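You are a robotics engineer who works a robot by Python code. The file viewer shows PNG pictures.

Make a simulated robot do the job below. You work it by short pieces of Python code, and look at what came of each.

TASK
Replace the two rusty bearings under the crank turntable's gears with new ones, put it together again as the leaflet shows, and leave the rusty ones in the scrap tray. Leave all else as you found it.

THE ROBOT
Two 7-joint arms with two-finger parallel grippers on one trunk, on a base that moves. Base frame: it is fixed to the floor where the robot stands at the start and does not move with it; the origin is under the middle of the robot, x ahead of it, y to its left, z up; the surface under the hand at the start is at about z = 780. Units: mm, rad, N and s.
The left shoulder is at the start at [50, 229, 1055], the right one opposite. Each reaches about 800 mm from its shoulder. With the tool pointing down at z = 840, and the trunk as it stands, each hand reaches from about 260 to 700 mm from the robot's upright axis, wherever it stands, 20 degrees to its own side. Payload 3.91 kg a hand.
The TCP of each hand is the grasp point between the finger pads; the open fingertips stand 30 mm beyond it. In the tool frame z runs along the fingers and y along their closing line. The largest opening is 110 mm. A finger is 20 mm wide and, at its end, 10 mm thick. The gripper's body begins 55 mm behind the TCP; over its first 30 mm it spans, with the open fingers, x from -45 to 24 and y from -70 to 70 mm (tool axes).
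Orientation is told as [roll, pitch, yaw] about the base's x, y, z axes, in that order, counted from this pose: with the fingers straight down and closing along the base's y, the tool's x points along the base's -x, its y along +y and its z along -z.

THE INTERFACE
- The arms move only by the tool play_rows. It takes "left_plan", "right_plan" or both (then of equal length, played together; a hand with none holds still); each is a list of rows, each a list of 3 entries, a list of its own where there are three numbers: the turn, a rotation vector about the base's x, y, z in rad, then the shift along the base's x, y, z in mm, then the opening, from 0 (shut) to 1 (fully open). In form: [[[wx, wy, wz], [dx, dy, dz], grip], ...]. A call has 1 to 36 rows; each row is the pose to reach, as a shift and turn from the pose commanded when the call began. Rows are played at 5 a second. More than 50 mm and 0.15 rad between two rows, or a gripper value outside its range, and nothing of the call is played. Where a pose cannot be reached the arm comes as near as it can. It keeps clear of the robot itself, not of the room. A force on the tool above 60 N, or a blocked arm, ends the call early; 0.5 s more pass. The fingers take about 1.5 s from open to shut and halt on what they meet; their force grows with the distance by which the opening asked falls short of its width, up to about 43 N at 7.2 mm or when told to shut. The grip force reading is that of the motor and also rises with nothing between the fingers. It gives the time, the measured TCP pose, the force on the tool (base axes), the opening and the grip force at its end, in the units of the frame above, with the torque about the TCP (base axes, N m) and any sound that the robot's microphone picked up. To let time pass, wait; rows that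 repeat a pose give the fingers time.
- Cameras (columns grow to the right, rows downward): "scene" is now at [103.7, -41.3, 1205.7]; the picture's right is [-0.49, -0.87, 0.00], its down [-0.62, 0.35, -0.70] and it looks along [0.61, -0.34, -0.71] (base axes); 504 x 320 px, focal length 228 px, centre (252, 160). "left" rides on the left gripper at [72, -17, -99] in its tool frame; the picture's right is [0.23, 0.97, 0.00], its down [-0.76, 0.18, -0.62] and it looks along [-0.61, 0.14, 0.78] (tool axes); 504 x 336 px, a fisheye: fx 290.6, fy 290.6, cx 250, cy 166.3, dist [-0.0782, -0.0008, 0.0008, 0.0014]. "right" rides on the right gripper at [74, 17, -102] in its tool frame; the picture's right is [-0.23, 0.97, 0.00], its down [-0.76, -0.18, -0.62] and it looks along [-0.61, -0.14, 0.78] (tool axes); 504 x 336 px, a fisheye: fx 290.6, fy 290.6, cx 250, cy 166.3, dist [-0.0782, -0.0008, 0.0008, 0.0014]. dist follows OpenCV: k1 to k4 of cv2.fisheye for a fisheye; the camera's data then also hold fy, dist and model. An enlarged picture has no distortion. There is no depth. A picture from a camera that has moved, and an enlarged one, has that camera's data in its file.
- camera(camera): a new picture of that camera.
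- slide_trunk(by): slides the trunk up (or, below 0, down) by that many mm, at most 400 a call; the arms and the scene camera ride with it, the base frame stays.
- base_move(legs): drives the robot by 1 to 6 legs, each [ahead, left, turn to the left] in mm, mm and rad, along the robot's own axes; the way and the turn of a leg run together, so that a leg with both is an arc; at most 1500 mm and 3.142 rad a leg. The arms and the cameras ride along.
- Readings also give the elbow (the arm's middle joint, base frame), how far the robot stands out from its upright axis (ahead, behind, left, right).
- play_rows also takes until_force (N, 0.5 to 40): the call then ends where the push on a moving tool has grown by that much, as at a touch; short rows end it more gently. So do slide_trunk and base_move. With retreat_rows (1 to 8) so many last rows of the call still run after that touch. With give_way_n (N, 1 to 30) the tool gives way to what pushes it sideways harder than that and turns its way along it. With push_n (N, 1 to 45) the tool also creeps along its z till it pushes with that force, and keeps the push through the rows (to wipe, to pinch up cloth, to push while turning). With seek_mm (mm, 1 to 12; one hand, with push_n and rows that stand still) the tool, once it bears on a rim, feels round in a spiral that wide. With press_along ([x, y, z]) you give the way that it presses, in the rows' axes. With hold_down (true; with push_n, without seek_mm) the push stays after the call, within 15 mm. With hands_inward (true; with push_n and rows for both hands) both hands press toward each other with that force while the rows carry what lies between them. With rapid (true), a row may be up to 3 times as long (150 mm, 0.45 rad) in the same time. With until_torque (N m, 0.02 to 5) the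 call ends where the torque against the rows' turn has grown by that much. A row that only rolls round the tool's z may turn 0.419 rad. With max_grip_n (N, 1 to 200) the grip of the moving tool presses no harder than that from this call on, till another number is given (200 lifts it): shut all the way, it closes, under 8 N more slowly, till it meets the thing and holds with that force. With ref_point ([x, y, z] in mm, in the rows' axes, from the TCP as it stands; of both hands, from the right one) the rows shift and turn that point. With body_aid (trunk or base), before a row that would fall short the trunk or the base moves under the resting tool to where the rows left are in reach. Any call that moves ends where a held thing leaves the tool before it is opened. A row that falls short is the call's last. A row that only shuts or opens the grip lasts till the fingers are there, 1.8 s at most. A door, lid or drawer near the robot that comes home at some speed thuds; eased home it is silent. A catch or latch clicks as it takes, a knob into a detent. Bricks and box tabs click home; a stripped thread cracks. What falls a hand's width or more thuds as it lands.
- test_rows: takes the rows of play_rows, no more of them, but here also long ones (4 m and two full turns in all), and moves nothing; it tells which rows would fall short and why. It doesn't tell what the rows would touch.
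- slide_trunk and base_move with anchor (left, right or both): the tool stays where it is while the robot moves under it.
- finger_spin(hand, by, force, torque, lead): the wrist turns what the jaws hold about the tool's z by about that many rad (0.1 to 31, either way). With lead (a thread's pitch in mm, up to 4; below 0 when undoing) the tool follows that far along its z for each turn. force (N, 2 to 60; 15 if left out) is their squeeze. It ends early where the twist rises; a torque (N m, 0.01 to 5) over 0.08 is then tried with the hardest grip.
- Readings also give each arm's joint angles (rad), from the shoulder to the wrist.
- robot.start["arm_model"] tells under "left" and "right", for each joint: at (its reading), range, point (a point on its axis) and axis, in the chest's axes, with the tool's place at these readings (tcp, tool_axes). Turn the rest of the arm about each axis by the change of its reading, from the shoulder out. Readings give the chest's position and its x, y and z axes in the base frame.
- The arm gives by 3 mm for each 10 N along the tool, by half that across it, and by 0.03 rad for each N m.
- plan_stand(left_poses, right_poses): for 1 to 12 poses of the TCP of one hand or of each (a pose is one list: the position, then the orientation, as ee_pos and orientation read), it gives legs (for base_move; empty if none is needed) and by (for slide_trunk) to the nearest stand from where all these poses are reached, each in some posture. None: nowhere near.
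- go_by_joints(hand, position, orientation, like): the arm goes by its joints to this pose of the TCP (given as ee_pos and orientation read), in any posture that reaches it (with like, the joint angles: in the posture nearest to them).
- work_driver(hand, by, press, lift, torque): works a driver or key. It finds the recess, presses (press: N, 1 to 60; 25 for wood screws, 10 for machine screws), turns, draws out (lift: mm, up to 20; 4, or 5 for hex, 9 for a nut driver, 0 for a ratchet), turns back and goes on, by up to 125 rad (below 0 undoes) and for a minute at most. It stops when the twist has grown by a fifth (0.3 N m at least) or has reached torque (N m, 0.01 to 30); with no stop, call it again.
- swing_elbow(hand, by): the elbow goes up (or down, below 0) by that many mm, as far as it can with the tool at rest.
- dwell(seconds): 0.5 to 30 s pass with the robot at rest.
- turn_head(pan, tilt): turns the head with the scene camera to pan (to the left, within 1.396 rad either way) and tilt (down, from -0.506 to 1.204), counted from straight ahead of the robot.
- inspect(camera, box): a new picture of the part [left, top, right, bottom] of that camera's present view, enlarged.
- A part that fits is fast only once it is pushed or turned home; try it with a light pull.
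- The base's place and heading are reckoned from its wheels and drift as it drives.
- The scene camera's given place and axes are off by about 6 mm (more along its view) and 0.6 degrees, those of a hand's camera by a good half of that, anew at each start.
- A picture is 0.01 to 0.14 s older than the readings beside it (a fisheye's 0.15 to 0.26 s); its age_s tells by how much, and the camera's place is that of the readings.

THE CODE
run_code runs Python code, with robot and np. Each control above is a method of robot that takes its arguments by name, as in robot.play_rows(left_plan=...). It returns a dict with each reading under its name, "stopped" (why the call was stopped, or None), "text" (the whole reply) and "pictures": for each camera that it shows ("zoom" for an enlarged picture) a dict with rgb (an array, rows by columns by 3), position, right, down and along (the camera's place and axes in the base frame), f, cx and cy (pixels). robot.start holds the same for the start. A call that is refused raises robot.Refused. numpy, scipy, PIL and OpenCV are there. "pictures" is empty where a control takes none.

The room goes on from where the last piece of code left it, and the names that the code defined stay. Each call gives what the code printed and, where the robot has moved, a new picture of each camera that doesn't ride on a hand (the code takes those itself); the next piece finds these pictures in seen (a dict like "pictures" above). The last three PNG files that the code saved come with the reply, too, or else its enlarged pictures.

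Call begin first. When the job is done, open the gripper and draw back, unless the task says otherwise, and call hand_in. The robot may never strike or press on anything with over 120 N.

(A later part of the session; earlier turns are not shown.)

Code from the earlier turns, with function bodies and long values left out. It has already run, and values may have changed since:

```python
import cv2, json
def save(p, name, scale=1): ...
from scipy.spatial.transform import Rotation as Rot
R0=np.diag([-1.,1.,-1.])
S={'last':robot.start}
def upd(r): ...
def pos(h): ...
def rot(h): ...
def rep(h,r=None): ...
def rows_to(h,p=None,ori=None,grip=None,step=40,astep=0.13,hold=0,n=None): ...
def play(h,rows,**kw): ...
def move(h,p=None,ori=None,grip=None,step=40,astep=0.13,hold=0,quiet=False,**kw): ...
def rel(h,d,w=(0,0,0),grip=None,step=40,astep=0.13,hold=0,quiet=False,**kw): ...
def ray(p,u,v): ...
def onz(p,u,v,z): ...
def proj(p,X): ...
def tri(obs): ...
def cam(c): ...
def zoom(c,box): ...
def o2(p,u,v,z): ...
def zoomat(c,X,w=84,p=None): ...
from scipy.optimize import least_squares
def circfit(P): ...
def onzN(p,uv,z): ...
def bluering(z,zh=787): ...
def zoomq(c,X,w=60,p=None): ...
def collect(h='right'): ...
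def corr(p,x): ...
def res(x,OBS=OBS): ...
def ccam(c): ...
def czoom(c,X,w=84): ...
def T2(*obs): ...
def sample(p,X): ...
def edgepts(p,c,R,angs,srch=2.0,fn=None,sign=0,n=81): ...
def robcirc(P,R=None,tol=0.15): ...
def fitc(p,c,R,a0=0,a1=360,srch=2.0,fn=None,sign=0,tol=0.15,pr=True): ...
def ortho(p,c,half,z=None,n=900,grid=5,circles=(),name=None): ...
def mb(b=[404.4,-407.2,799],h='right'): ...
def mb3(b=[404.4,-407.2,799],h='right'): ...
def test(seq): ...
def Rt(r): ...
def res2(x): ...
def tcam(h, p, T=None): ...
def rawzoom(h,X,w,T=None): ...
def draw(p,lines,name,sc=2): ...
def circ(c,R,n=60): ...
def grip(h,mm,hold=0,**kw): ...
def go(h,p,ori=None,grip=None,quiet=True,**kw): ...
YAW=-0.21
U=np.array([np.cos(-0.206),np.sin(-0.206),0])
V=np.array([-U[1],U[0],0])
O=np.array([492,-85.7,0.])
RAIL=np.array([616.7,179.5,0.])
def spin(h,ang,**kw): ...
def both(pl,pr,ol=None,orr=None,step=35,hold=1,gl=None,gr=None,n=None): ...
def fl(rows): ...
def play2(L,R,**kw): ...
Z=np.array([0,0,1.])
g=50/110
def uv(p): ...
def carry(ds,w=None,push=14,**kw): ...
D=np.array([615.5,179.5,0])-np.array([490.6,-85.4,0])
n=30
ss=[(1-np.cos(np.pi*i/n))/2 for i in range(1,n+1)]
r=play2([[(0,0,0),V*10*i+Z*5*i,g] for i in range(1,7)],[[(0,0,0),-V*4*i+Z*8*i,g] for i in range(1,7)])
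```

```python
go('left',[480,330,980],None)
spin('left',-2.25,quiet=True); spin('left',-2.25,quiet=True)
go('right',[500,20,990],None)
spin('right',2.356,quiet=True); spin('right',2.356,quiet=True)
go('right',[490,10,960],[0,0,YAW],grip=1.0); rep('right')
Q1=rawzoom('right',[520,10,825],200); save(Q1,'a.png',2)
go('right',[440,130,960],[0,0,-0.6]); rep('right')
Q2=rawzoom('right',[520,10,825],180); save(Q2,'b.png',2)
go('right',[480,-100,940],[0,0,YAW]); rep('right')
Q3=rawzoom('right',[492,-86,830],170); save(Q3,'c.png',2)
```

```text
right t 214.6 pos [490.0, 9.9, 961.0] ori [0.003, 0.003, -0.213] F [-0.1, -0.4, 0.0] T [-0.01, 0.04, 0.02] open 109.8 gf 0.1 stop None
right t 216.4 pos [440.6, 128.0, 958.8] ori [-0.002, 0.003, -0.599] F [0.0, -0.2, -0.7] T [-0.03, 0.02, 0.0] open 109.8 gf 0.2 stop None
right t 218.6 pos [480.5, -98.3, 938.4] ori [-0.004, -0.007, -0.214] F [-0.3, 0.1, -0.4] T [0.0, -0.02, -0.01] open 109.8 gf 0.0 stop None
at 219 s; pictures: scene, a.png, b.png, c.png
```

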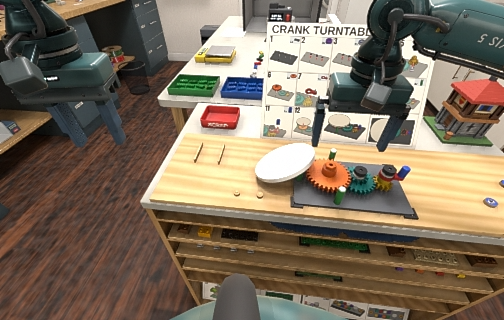

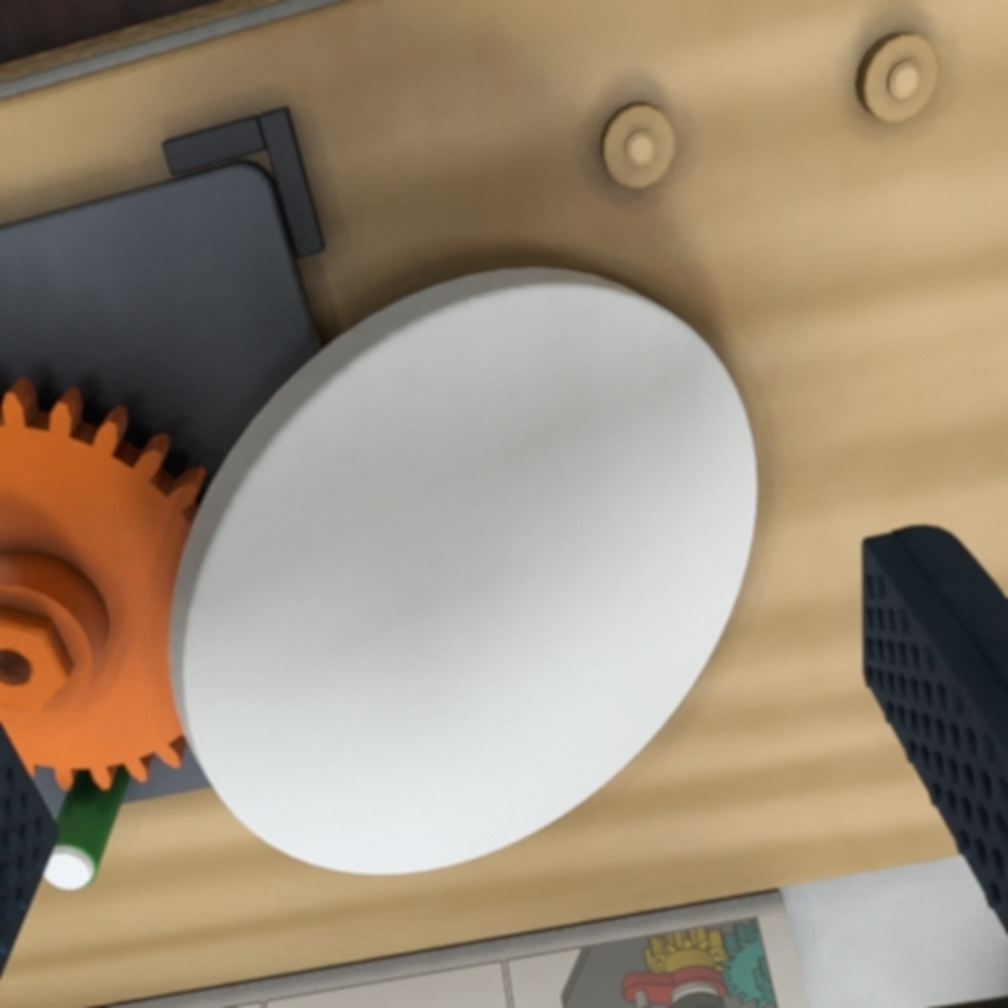

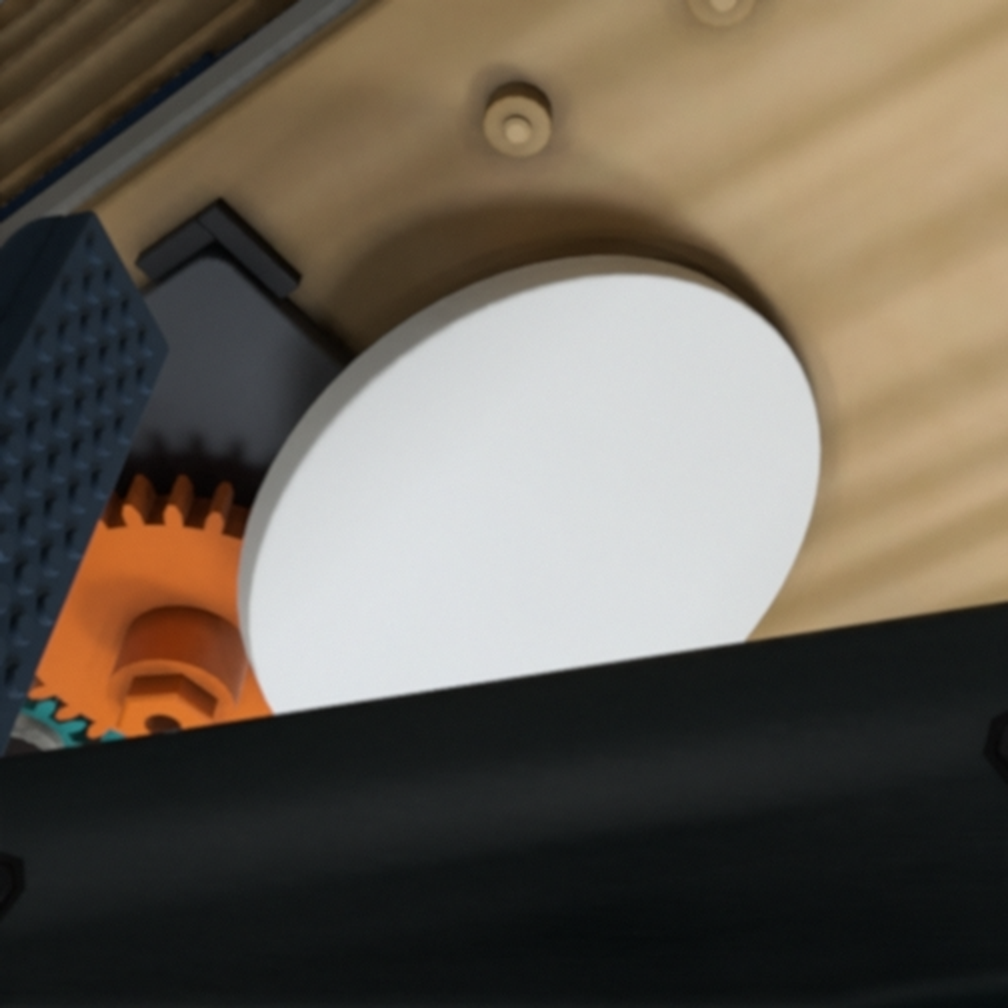

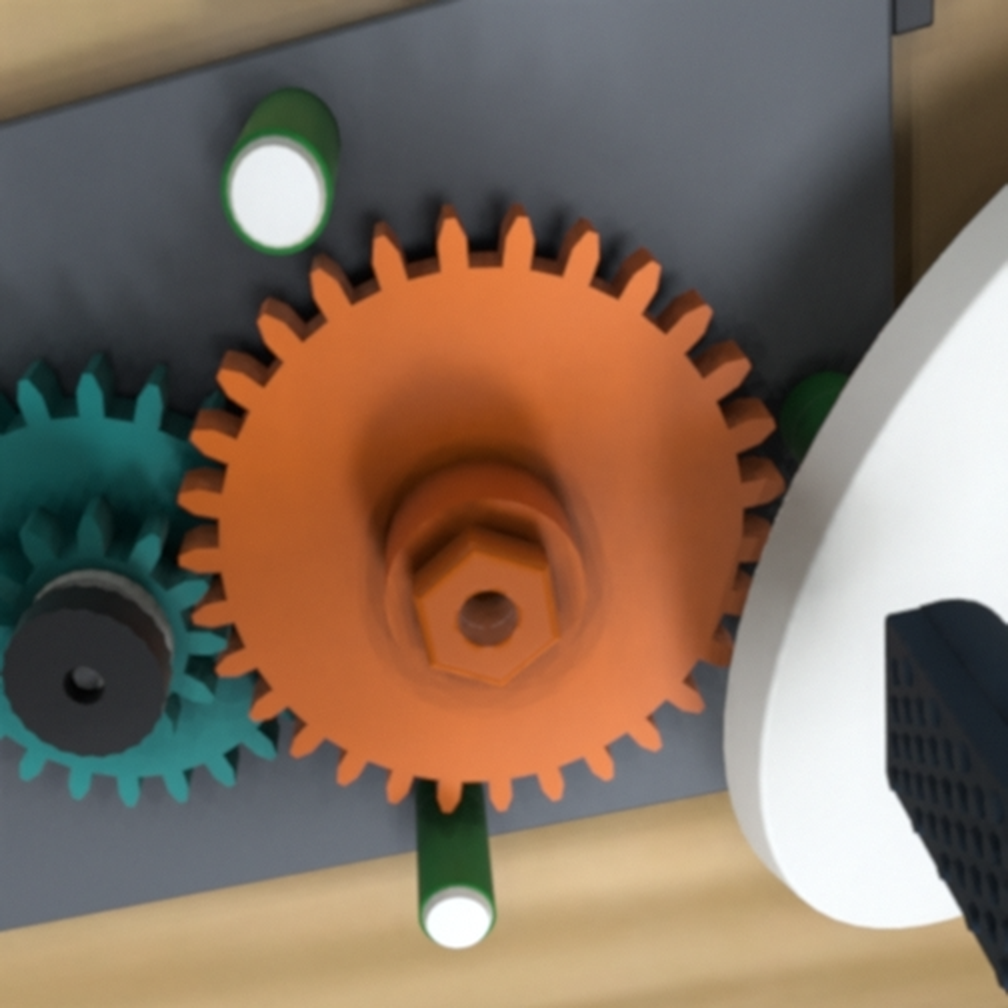

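```python
def topface(p,thr):
    im=p['rgb'].astype(np.float32); b=im[...,2]
    m=((b>thr)&(np.abs(im[...,0]-im[...,2])<18)).astype(np.uint8)
    m=cv2.morphologyEx(m,cv2.MORPH_OPEN,np.ones((3,3)))
    cs,_=cv2.findContours(m,cv2.RETR_EXTERNAL,cv2.CHAIN_APPROX_NONE)
    return max(cs,key=cv2.contourArea)[:,0,:].astype(float)
c1=topface(Q1,150); c2=topface(Q2,175); c2=c2[c2[:,1]<310]
def nrm(a,b): n=np.array([a,b,1.]); return n/np.linalg.norm(n)
def onplane(p,uv,c,n):
    d=p['along'][None]+((uv[:,0]-p['cx'])/p['f'])[:,None]*p['right'][None]+((uv[:,1]-p['cy'])/p['f'])[:,None]*p['down'][None]
    return p['position'][None]+d*(((c-p['position'])@n)/(d@n))[:,None]
def rs(x):
    c=x[:3]; n=nrm(*x[3:5])
    return np.concatenate([np.linalg.norm(onplane(p,u,c,n)-c,axis=1)-69.6 for p,u in ((Q1,c1),(Q2,c2))])
s3=least_squares(rs,[540,10,835,0,0.5],loss='soft_l1',f_scale=0.3); PC=s3.x[:3]; PN=nrm(*s3.x[3:5])
print(PC,PN,np.degrees(np.arccos(PN[2])),np.percentile(np.abs(rs(s3.x)),[50,90]),uv(PC),PN@U,PN@V)
def circ3(c,n,R,m=90):
    a=np.cross(n,[1,0,0]);a/=np.linalg.norm(a);b=np.cross(n,a);t=np.linspace(0,2*np.pi,m+1)
    return c+R*(np.cos(t)[:,None]*a+np.sin(t)[:,None]*b)
print('lowest',circ3(PC-10*PN,PN,70)[:,2].min())
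draw(Q1,[circ3(PC,PN,70),circ3(PC-10*PN,PN,70)],'a.png')
print('edges',[ (o2(Q1,u,v,z)@U).round(1) for u,v,z in [(0,80,792),(280,0,792),(0,99,780),(340,0,780)]], O@U,O@V)
```

```text
[534.14   5.06 835.18] [0.29 0.38 0.88] 28.411763732684914 [0.15 0.39] [ 22.68  97.46 835.18] 0.20317667732453196 0.4302434777118989
lowest 793.0928684193402
edges [np.float64(406.6), np.float64(407.0), np.float64(409.9), np.float64(409.9)] 499.1272109020102 16.748651801868515
at 219 s; pictures: a.png
```

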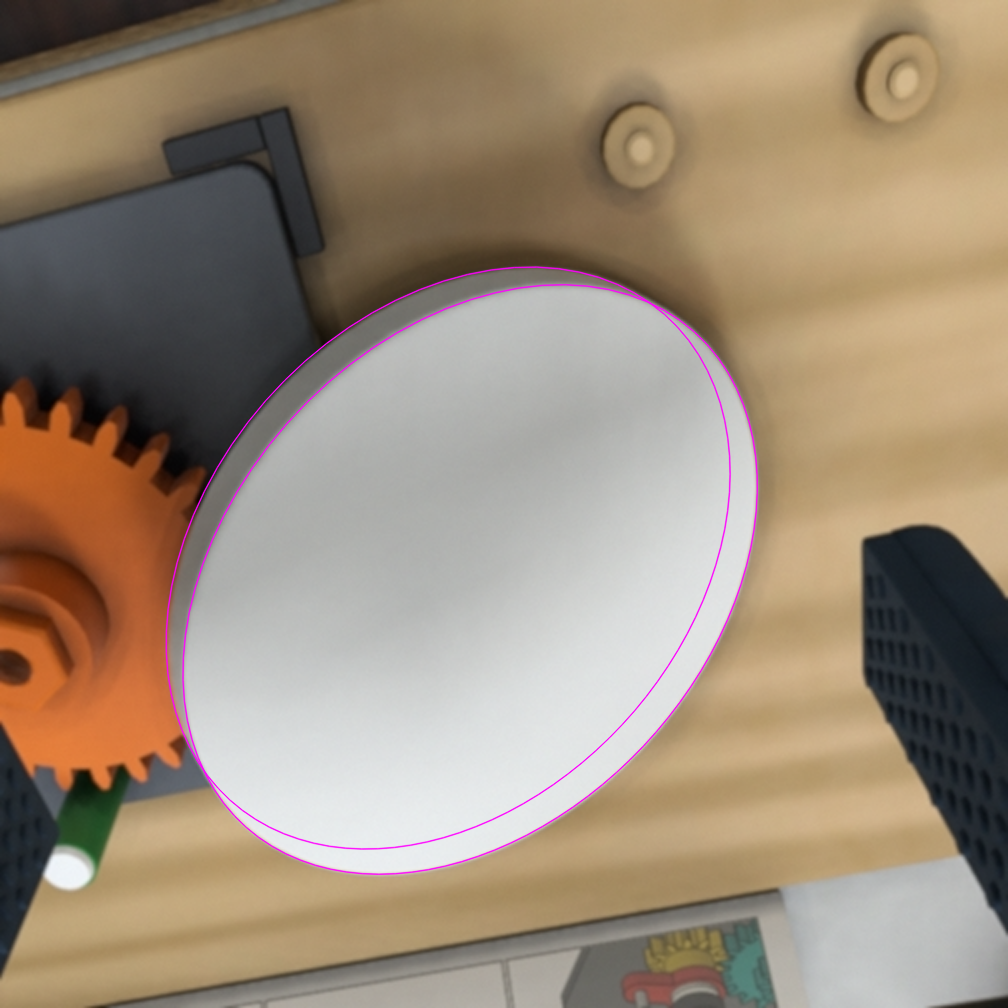

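```python
go('right',[430,-300,980],[0,0,YAW])
r=upd(robot.base_move(legs=[[-130,0,0]])); print(r['robot x, y, heading'],r['stopped'])
def ori_from(y,z):
    y=np.array(y,float); z=np.array(z,float); z=z/np.linalg.norm(z); y=y-(y@z)*z; y/=np.linalg.norm(y)
    M=np.stack([np.cross(y,z),y,z],1); return Rot.from_matrix(M@R0.T)
zt=U-(U@PN)*PN; zt/=np.linalg.norm(zt); PM=PC-5*PN
OP=ori_from(PN,zt); OLV=ori_from(Z,U)
def pose(p,o): return [float(x) for x in p]+[float(x) for x in o.as_euler('xyz')]
poses=[pose(PM-125*zt+60*Z,OP),pose(PM-125*zt,OP),pose(PM-75*zt,OP),pose(O-75*U+849.5*Z,OLV),pose(O-75*U+900*Z,OLV),pose(O-125*U+849.5*Z,OLV)]
print(np.array(poses))
print(robot.plan_stand(left_poses=poses)['text'])
rep('left'); print(S['last']['left_joint angles'])
for ps in poses[:4]:
    w=(Rot.from_euler('xyz',ps[3:])*rot('left').inv()).as_rotvec()
    print(robot.test_rows(left_plan=fl([[w,np.array(ps[:3])-pos('left'),0.3]]))['text'])
```

```text
[-77.8, 114.6, -0.003] None
[[415.18  39.12 913.6    1.37  -0.45  -1.78]
 [415.18  39.12 853.6    1.37  -0.45  -1.78]
 [462.19  24.74 844.47   1.37  -0.45  -1.78]
 [418.59 -70.36 849.5    1.57   0.    -1.78]
 [418.59 -70.36 900.     1.57   0.    -1.78]
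 [369.64 -60.13 849.5    1.57   0.    -1.78]]
legs: []
by: 0.0
left t 222.3 pos [351.0, 329.5, 980.6] ori [-0.004, -0.001, 0.006] F [-0.7, 0.3, 0.3] T [0.03, 0.01, 0.02] open 50.2 gf 0.0 stop None
[2.005, 0.855, -1.67, 1.826, -1.236, 1.717, -2.155]
every row is in reach
every row is in reach
every row is in reach
left hand would fall short: row 1 (row 1: joint 2, 5 at its end (1 is at the shoulder); short by 14.0 mm and 0.07 rad; another posture of the arm reaches the last pose; with body_aid the robot looks for a place from which the rows are in reach)
at 222 s; pictures: scene
```

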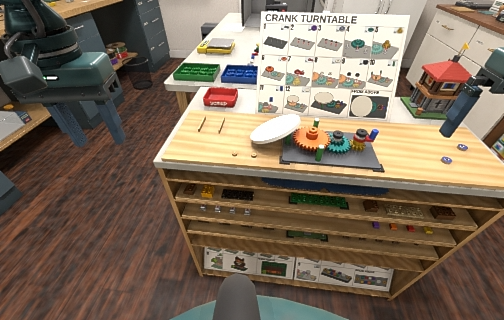

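```python
go('left',PM-150*zt+100*Z,OP,grip=36/110,step=25,astep=0.1); rep('left'); print(S['last']['left_joint angles'],S['last']['left_elbow'])
save(cam('left'),'a.png',2)
```

```text
left t 227.2 pos [389.8, 46.0, 959.4] ori [1.368, -0.456, -1.777] F [-0.8, 0.3, -1.0] T [0.03, 0.0, 0.0] open 36.1 gf 0.0 stop None
[2.019, 0.073, -2.063, 2.079, -2.791, 1.435, -2.1] [254.9, 347.1, 1156.6]
at 227 s; pictures: scene, a.png
```

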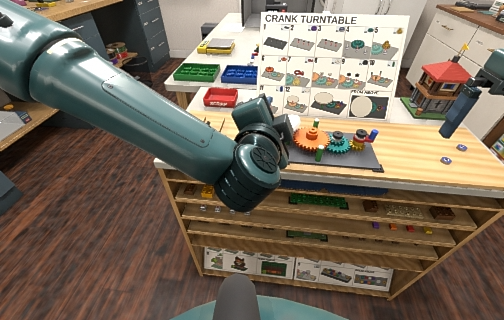

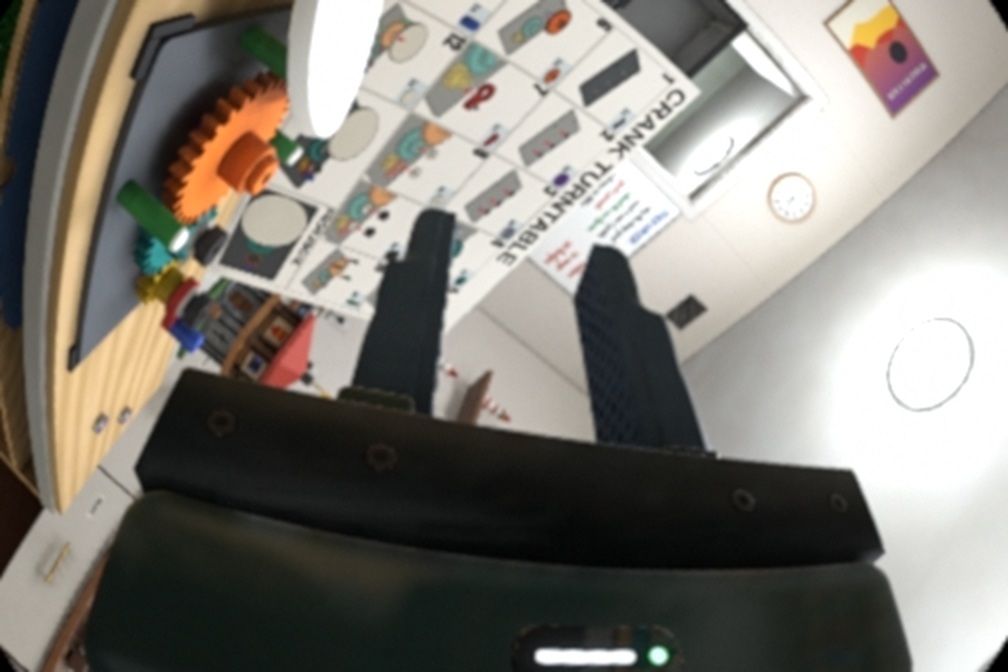

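```python
go('left',[380,100,1060],OP)
j=S['last']['left_joint angles']; print(j)
like=[j[0],j[1],j[2],j[3],j[4]+np.pi,-j[5],j[6]+np.pi]
try:
    r=upd(robot.go_by_joints(hand='left',position=[380,100,1060],orientation=[float(x) for x in OP.as_euler('xyz')],like=[float(x) for x in like])); print(r['text'])
except robot.Refused as e: print('refused',e)
```

```text
[2.258, 0.332, -1.95, 2.222, -2.581, 1.299, -2.255]
time: 234.4
left_ee_pos: [379.5, 99.5, 1059.2]
left_orientation: [1.366, -0.456, -1.774]
left_ft_force: [0.4, 0.4, -0.3]
left_wrist_torque: [-0.03, 0.01, -0.04]
left_opening: 36.1
left_grasp_force: 0.1
left_joint angles: [2.204, 0.363, -1.883, 2.231, 0.559, -1.332, 0.824]
left_elbow: [214.3, 437.6, 1200.4]
right_ee_pos: [301.1, -299.4, 982.8]
right_orientation: [0.001, 0.005, -0.209]
right_ft_force: [-0.7, 0.6, -0.3]
right_wrist_torque: [0.0, -0.01, 0.01]
right_opening: 109.8
right_grasp_force: 0.0
right_joint angles: [1.859, 1.363, -1.429, 1.82, -1.395, 1.967, -2.435]
right_elbow: [50.4, -414.8, 1056.7]
trunk travel left (down, up): [-248.0, 255.0]
robot x, y, heading: [-74.4, 115.3, -0.002]
stands out: [496.0, 295.0, 386.0, 589.0]
chest position: [-79.0, 114.1, 1029.6]
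chest axes: [[1.0, -0.0006, 0.0], [0.0006, 1.0, 0.0001], [0.0, -0.0001, 1.0]]
head pan, tilt: [-0.099, 0.75]
at 234 s; pictures: scene
```

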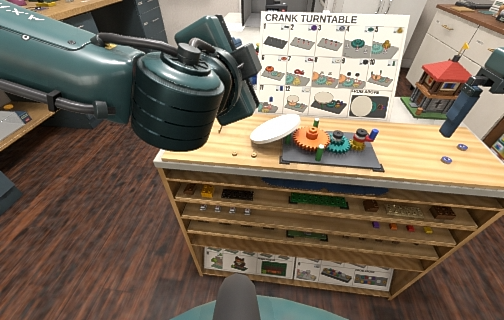

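```python
go('right',[480,-100,940],[0,0,YAW]); rep('right')
Q4=rawzoom('right',[492,-86,830],170)
lum=lambda s:s.sum(1)
a=o2(Q3,488,618,850); print(a)
ca,_=fitc(Q3,a,4.3,srch=1.5,fn=lambda s:s[:,0],sign=1)
draw(Q4,[circ(ca,4.3)],'a.png')
cb,_=fitc(Q4,ca,4.3,srch=3.5,fn=lambda s:s[:,0],sign=1)
DR=cb-ca; print(DR)
```

```text
right t 236.9 pos [480.9, -100.8, 940.0] ori [0.0, 0.0, -0.21] F [-0.4, 0.5, 0.4] T [-0.04, -0.02, 0.01] open 109.8 gf 0.0 stop None
[492.8  -85.85 850.  ]
circle [492.81 -86.01] z 850.0 R 4.38 e 0.069 175 / 180
circle [493.83 -86.32] z 850.0 R 4.40 e 0.045 180 / 180
[ 1.02 -0.31  0.  ]
at 237 s; pictures: scene, a.png
```

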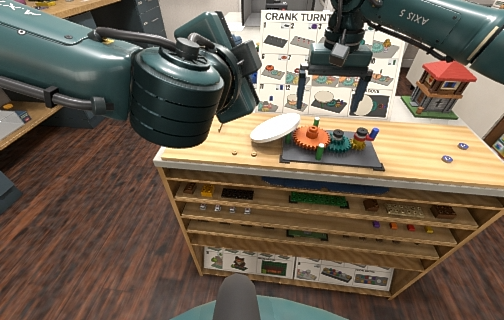

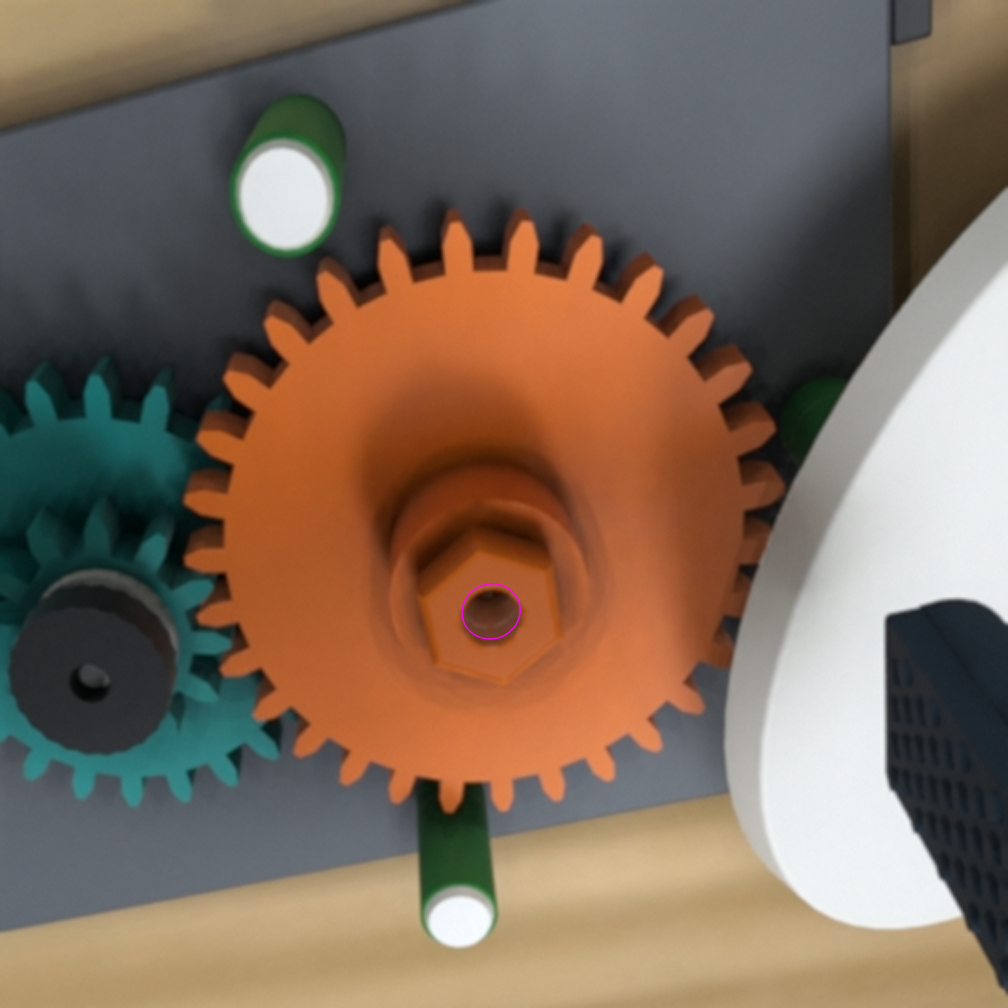

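```python
PM=PC-5*PN+DR
go('right',[440,-220,960],[0,0,YAW])
go('left',PM-135*zt+70*Z,OP,step=25)
go('left',PM-115*zt,OP,step=10,until_force=5); rep('left'); print(S['last']['left_joint angles'],S['last']['left_elbow'])
pl=cam('left'); draw(pl,[circ3(PM+5*PN,PN,70),circ3(PM-5*PN,PN,70)],'a.png')
z=zoom('left',[150,0,350,200]); draw(z,[circ3(PM+5*PN,PN,70),circ3(PM-5*PN,PN,70)],'b.png')
save(cam('right'),'c.png',2)
```

```text
left t 244.8 pos [424.2, 37.2, 851.8] ori [1.367, -0.456, -1.778] F [-0.3, 0.8, 0.0] T [0.01, 0.02, -0.02] open 36.1 gf 0.0 stop None
[1.723, 0.007, -2.197, 1.848, 0.089, -1.407, 1.091] [277.4, 330.5, 1066.2]
at 245 s; pictures: scene, a.png, b.png, c.png
```

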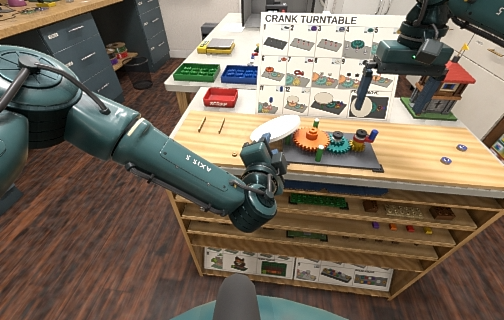

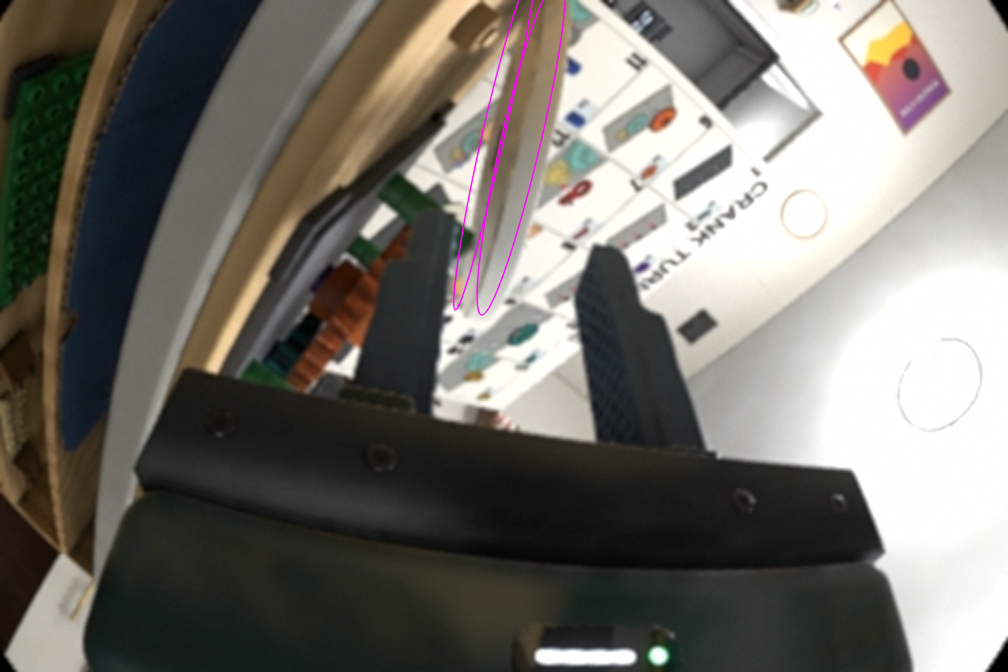

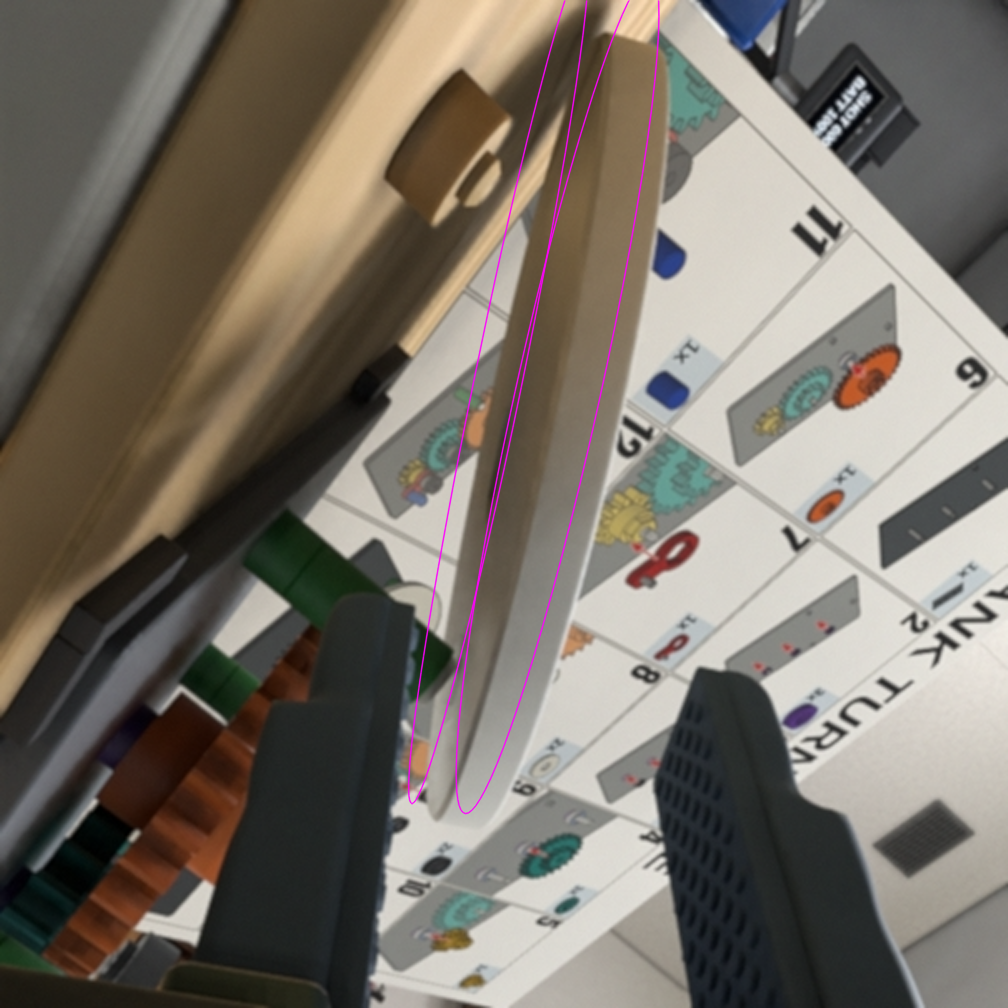

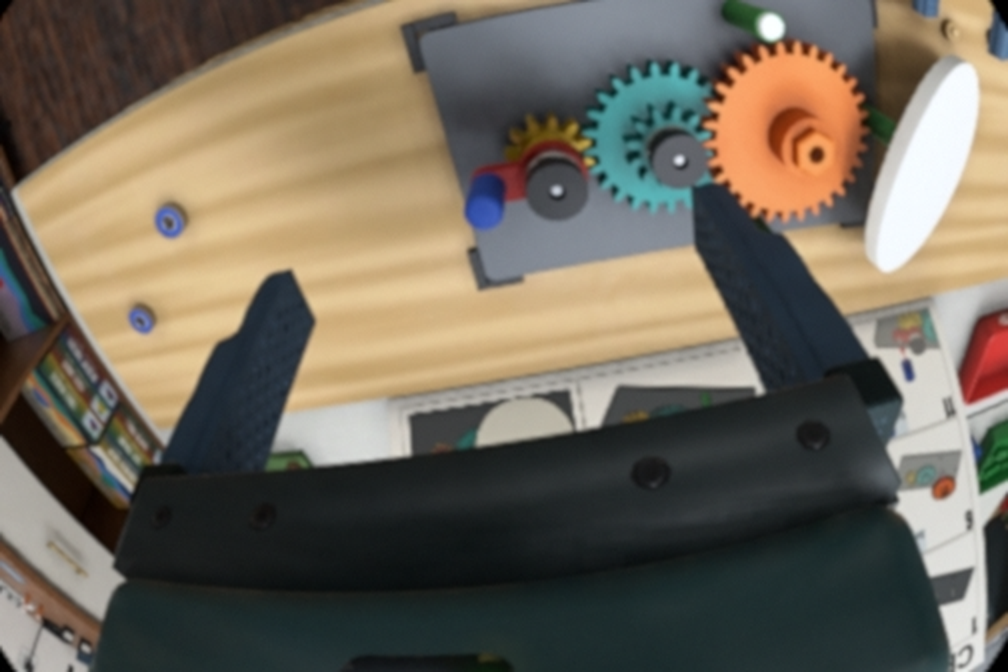

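```python
r=rel('left',zt*38,step=4,hold=1,until_force=3)
go('right',[450,-130,950],[0,0,0.3]); rep('right')
z=rawzoom('right',PM-65*zt,110)
Rl=Rt(rot('left')); o=S['last']['left_opening']/2
L=[pos('left')+np.array([[10,s_*o,0],[10,s_*o,30],[-10,s_*o,30],[-10,s_*o,0]])@Rl.T for s_ in (1,-1)]
draw(z,L+[circ3(PM+5*PN,PN,70),circ3(PM-5*PN,PN,70)],'a.png')
print(Rl.T@(PM-pos('left')))
save(zoom('left',[150,0,350,200]),'b.png',2)
```

```text
left t 247.2 pos [460.6, 26.4, 844.1] ori [1.367, -0.457, -1.777] F [-0.7, 0.6, -0.5] T [0.03, -0.01, 0.01] open 36.1 gf 0.1 stop None
right t 249.0 pos [449.6, -128.8, 952.9] ori [0.004, 0.001, 0.298] F [-0.1, 0.1, 0.9] T [-0.01, 0.02, 0.02] open 109.8 gf 0.0 stop None
[-1.5   0.11 78.03]
at 249 s; pictures: scene, a.png, b.png
```

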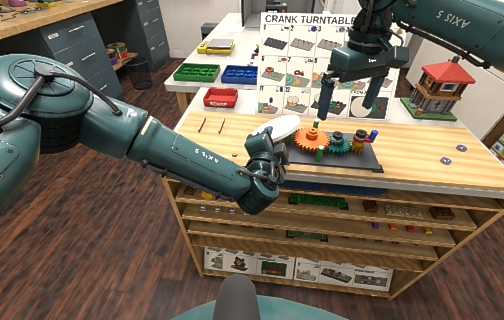

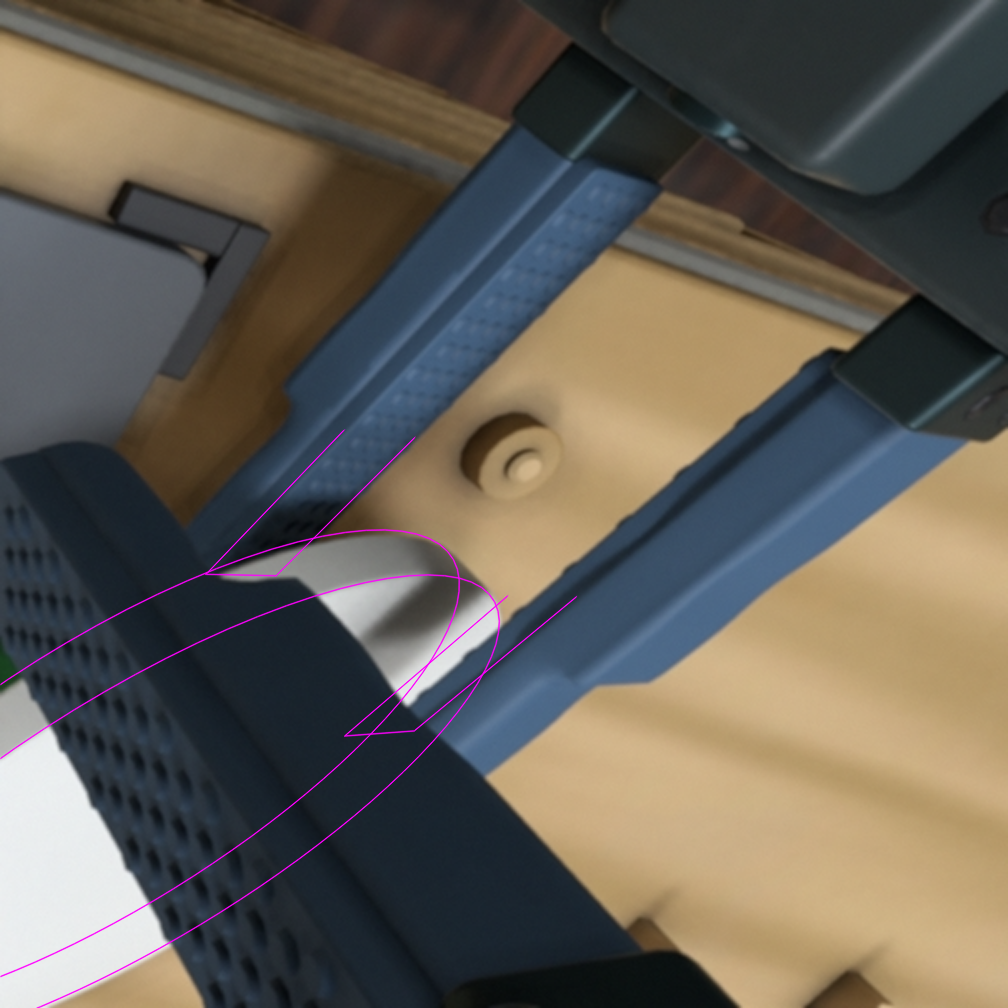

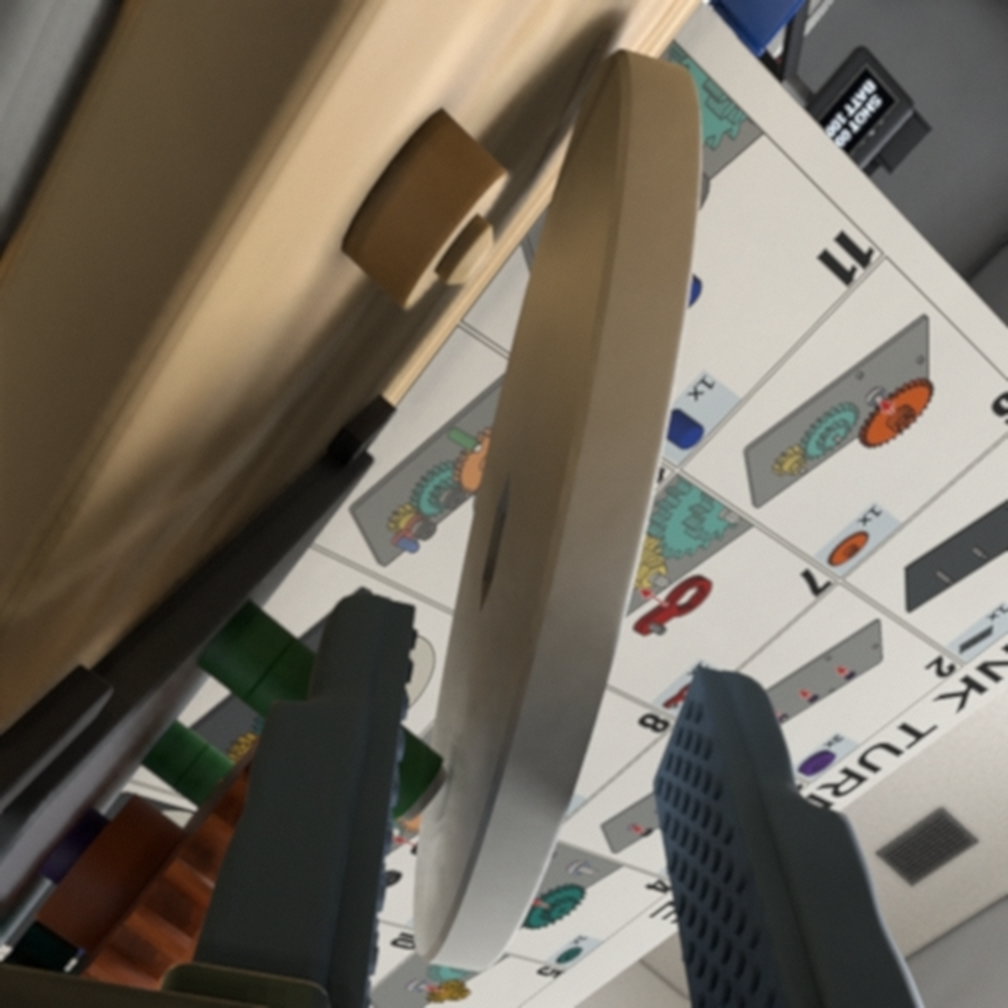

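```python
go('right',[420,-250,970],[0,0,YAW])
rel('left',zt*2+PN*0.7,hold=1)
r=play('left',[[(0,0,0),(0,0,0),m/110] for m in (28,20,15,11,7,0,0,0)],max_grip_n=200); rep('left')
r=rel('left',(0,0,20),step=2,hold=3); print(r.get('left_mean force'))
save(zoom('left',[150,0,350,200]),'b.png',2)
```

```text
left t 252.0 pos [463.2, 25.3, 844.0] ori [1.368, -0.457, -1.775] F [0.1, 0.7, -0.2] T [-0.02, -0.01, 0.03] open 36.1 gf 0.1 stop None
left t 254.8 pos [464.3, 24.8, 843.3] ori [1.361, -0.455, -1.776] F [0.3, 0.6, 0.2] T [0.02, 0.02, 0.0] open 9.2 gf 43.1 stop None
left t 257.5 pos [462.7, 25.9, 865.5] ori [1.361, -0.455, -1.776] F [-0.3, 0.0, -1.7] T [0.05, 0.06, -0.02] open 9.2 gf 42.9 stop None
[0.47, -0.31, -0.72]
at 258 s; pictures: scene, b.png
```

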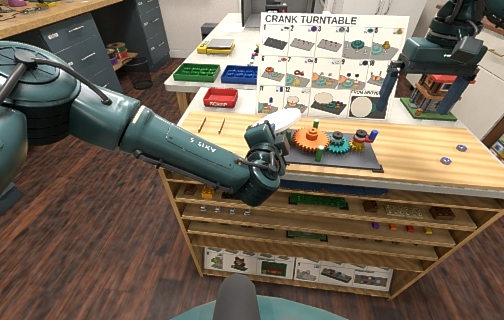

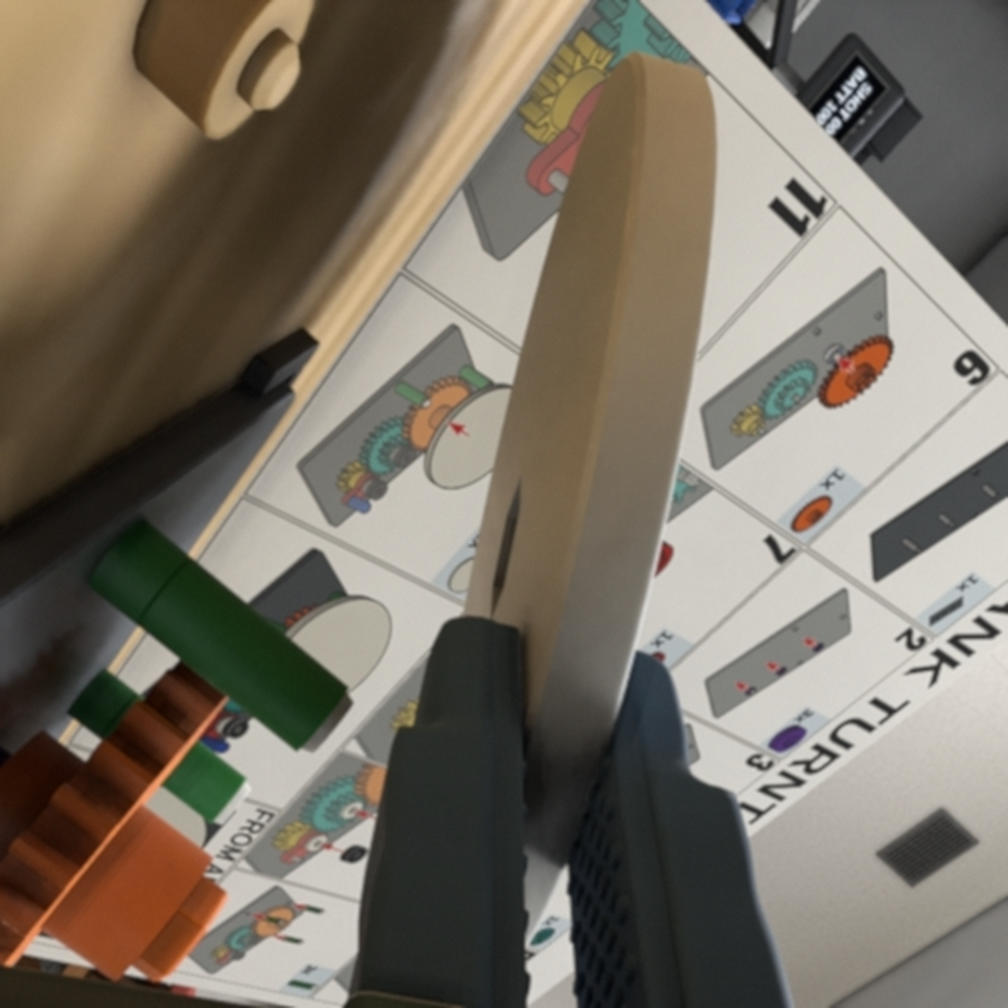

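```python
rel('left',(0,0,60),step=10,quiet=True)
go('left',[380,260,950],OLV,step=15,astep=0.06); rep('left'); print(S['last']['left_joint angles'],S['last']['left_elbow'])
PLZ=zoom('left',[150,0,350,200]); save(PLZ,'b.png',2)
```

```text
left t 263.7 pos [379.5, 259.4, 950.4] ori [1.576, -0.001, -1.78] F [0.3, -0.2, -1.0] T [-0.01, 0.05, -0.01] open 9.2 gf 43.2 stop None
[1.785, 0.908, -2.173, 2.466, -0.346, -1.377, 0.38] [174.3, 576.5, 1064.8]
at 264 s; pictures: scene, b.png
```

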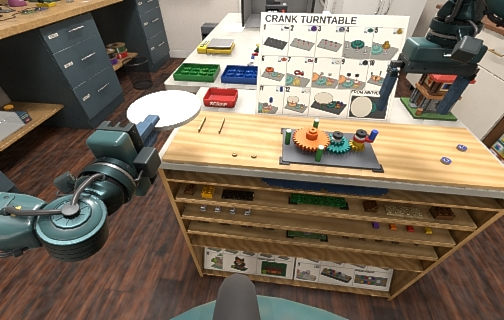

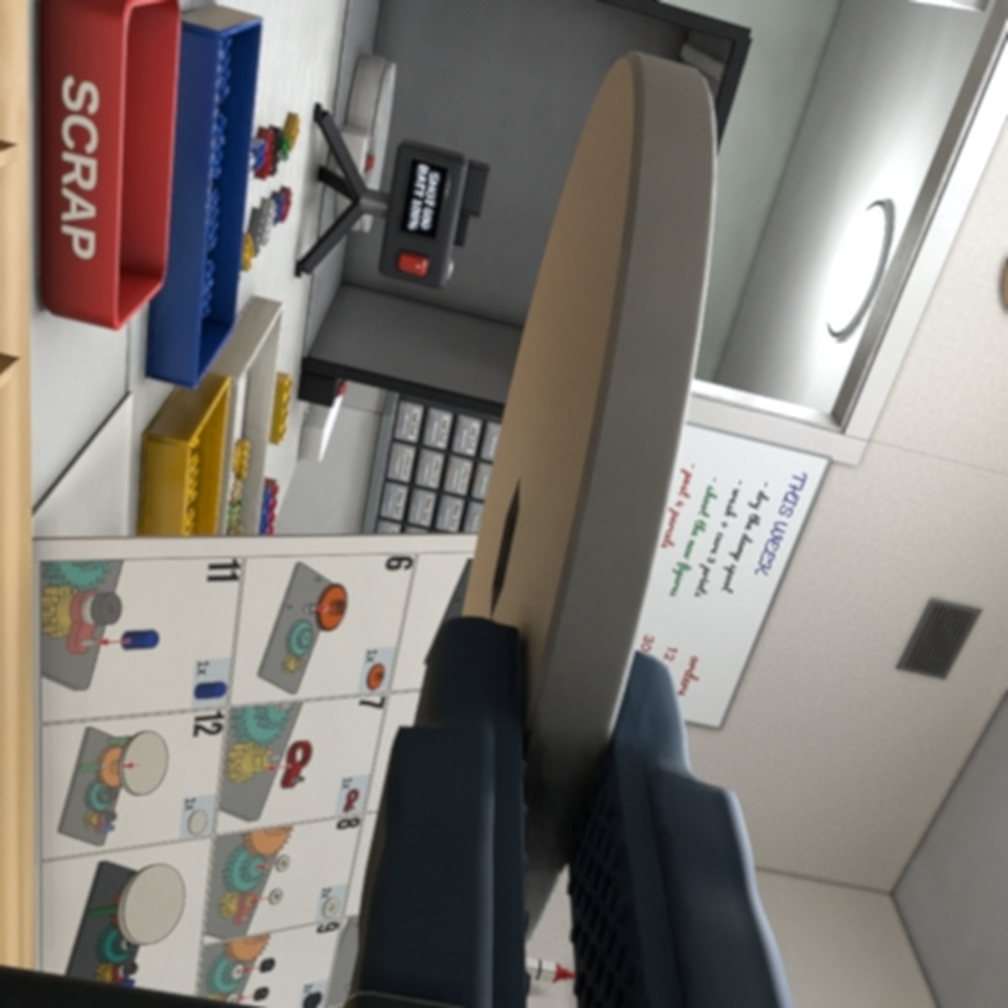

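```python
go('right',[340,-250,970],[0,0,YAW])
r=upd(robot.base_move(legs=[[120,0,0]])); print(r['robot x, y, heading'],r['stopped']); rep('left')
upd(robot.turn_head(pan=-0.5,tilt=0.7))
go('right',[490,-95,915],[0,0,YAW]); rep('right')
G1=rawzoom('right',[492,-86,830],200); save(G1,'a.png',2)
G1h=rawzoom('right',[492,-86,845],70)
G1t=rawzoom('right',[479,-148,830],130)
go('right',[470,-170,915],[0,0,YAW]); rep('right')
G2=rawzoom('right',[479,-160,825],200); save(G2,'b.png',2)
G2h=rawzoom('right',[492,-86,845],70); G2t=rawzoom('right',[479,-148,835],70); G2y=rawzoom('right',[468,-201,845],70)
```

```text
[42.6, 111.6, 0.0] None
left t 266.6 pos [500.4, 260.6, 952.1] ori [1.576, -0.001, -1.78] F [0.0, -0.1, -1.3] T [0.03, 0.1, 0.03] open 9.2 gf 43.2 stop None
right t 270.4 pos [489.5, -93.7, 916.6] ori [-0.001, -0.001, -0.209] F [-0.3, -0.4, -0.5] T [-0.03, 0.03, 0.01] open 109.8 gf 0.1 stop None
right t 271.9 pos [470.3, -170.1, 914.4] ori [-0.001, -0.001, -0.209] F [0.2, -0.1, -0.5] T [0.0, -0.02, 0.01] open 109.8 gf 0.1 stop None
at 272 s; pictures: scene, a.png, b.png
```

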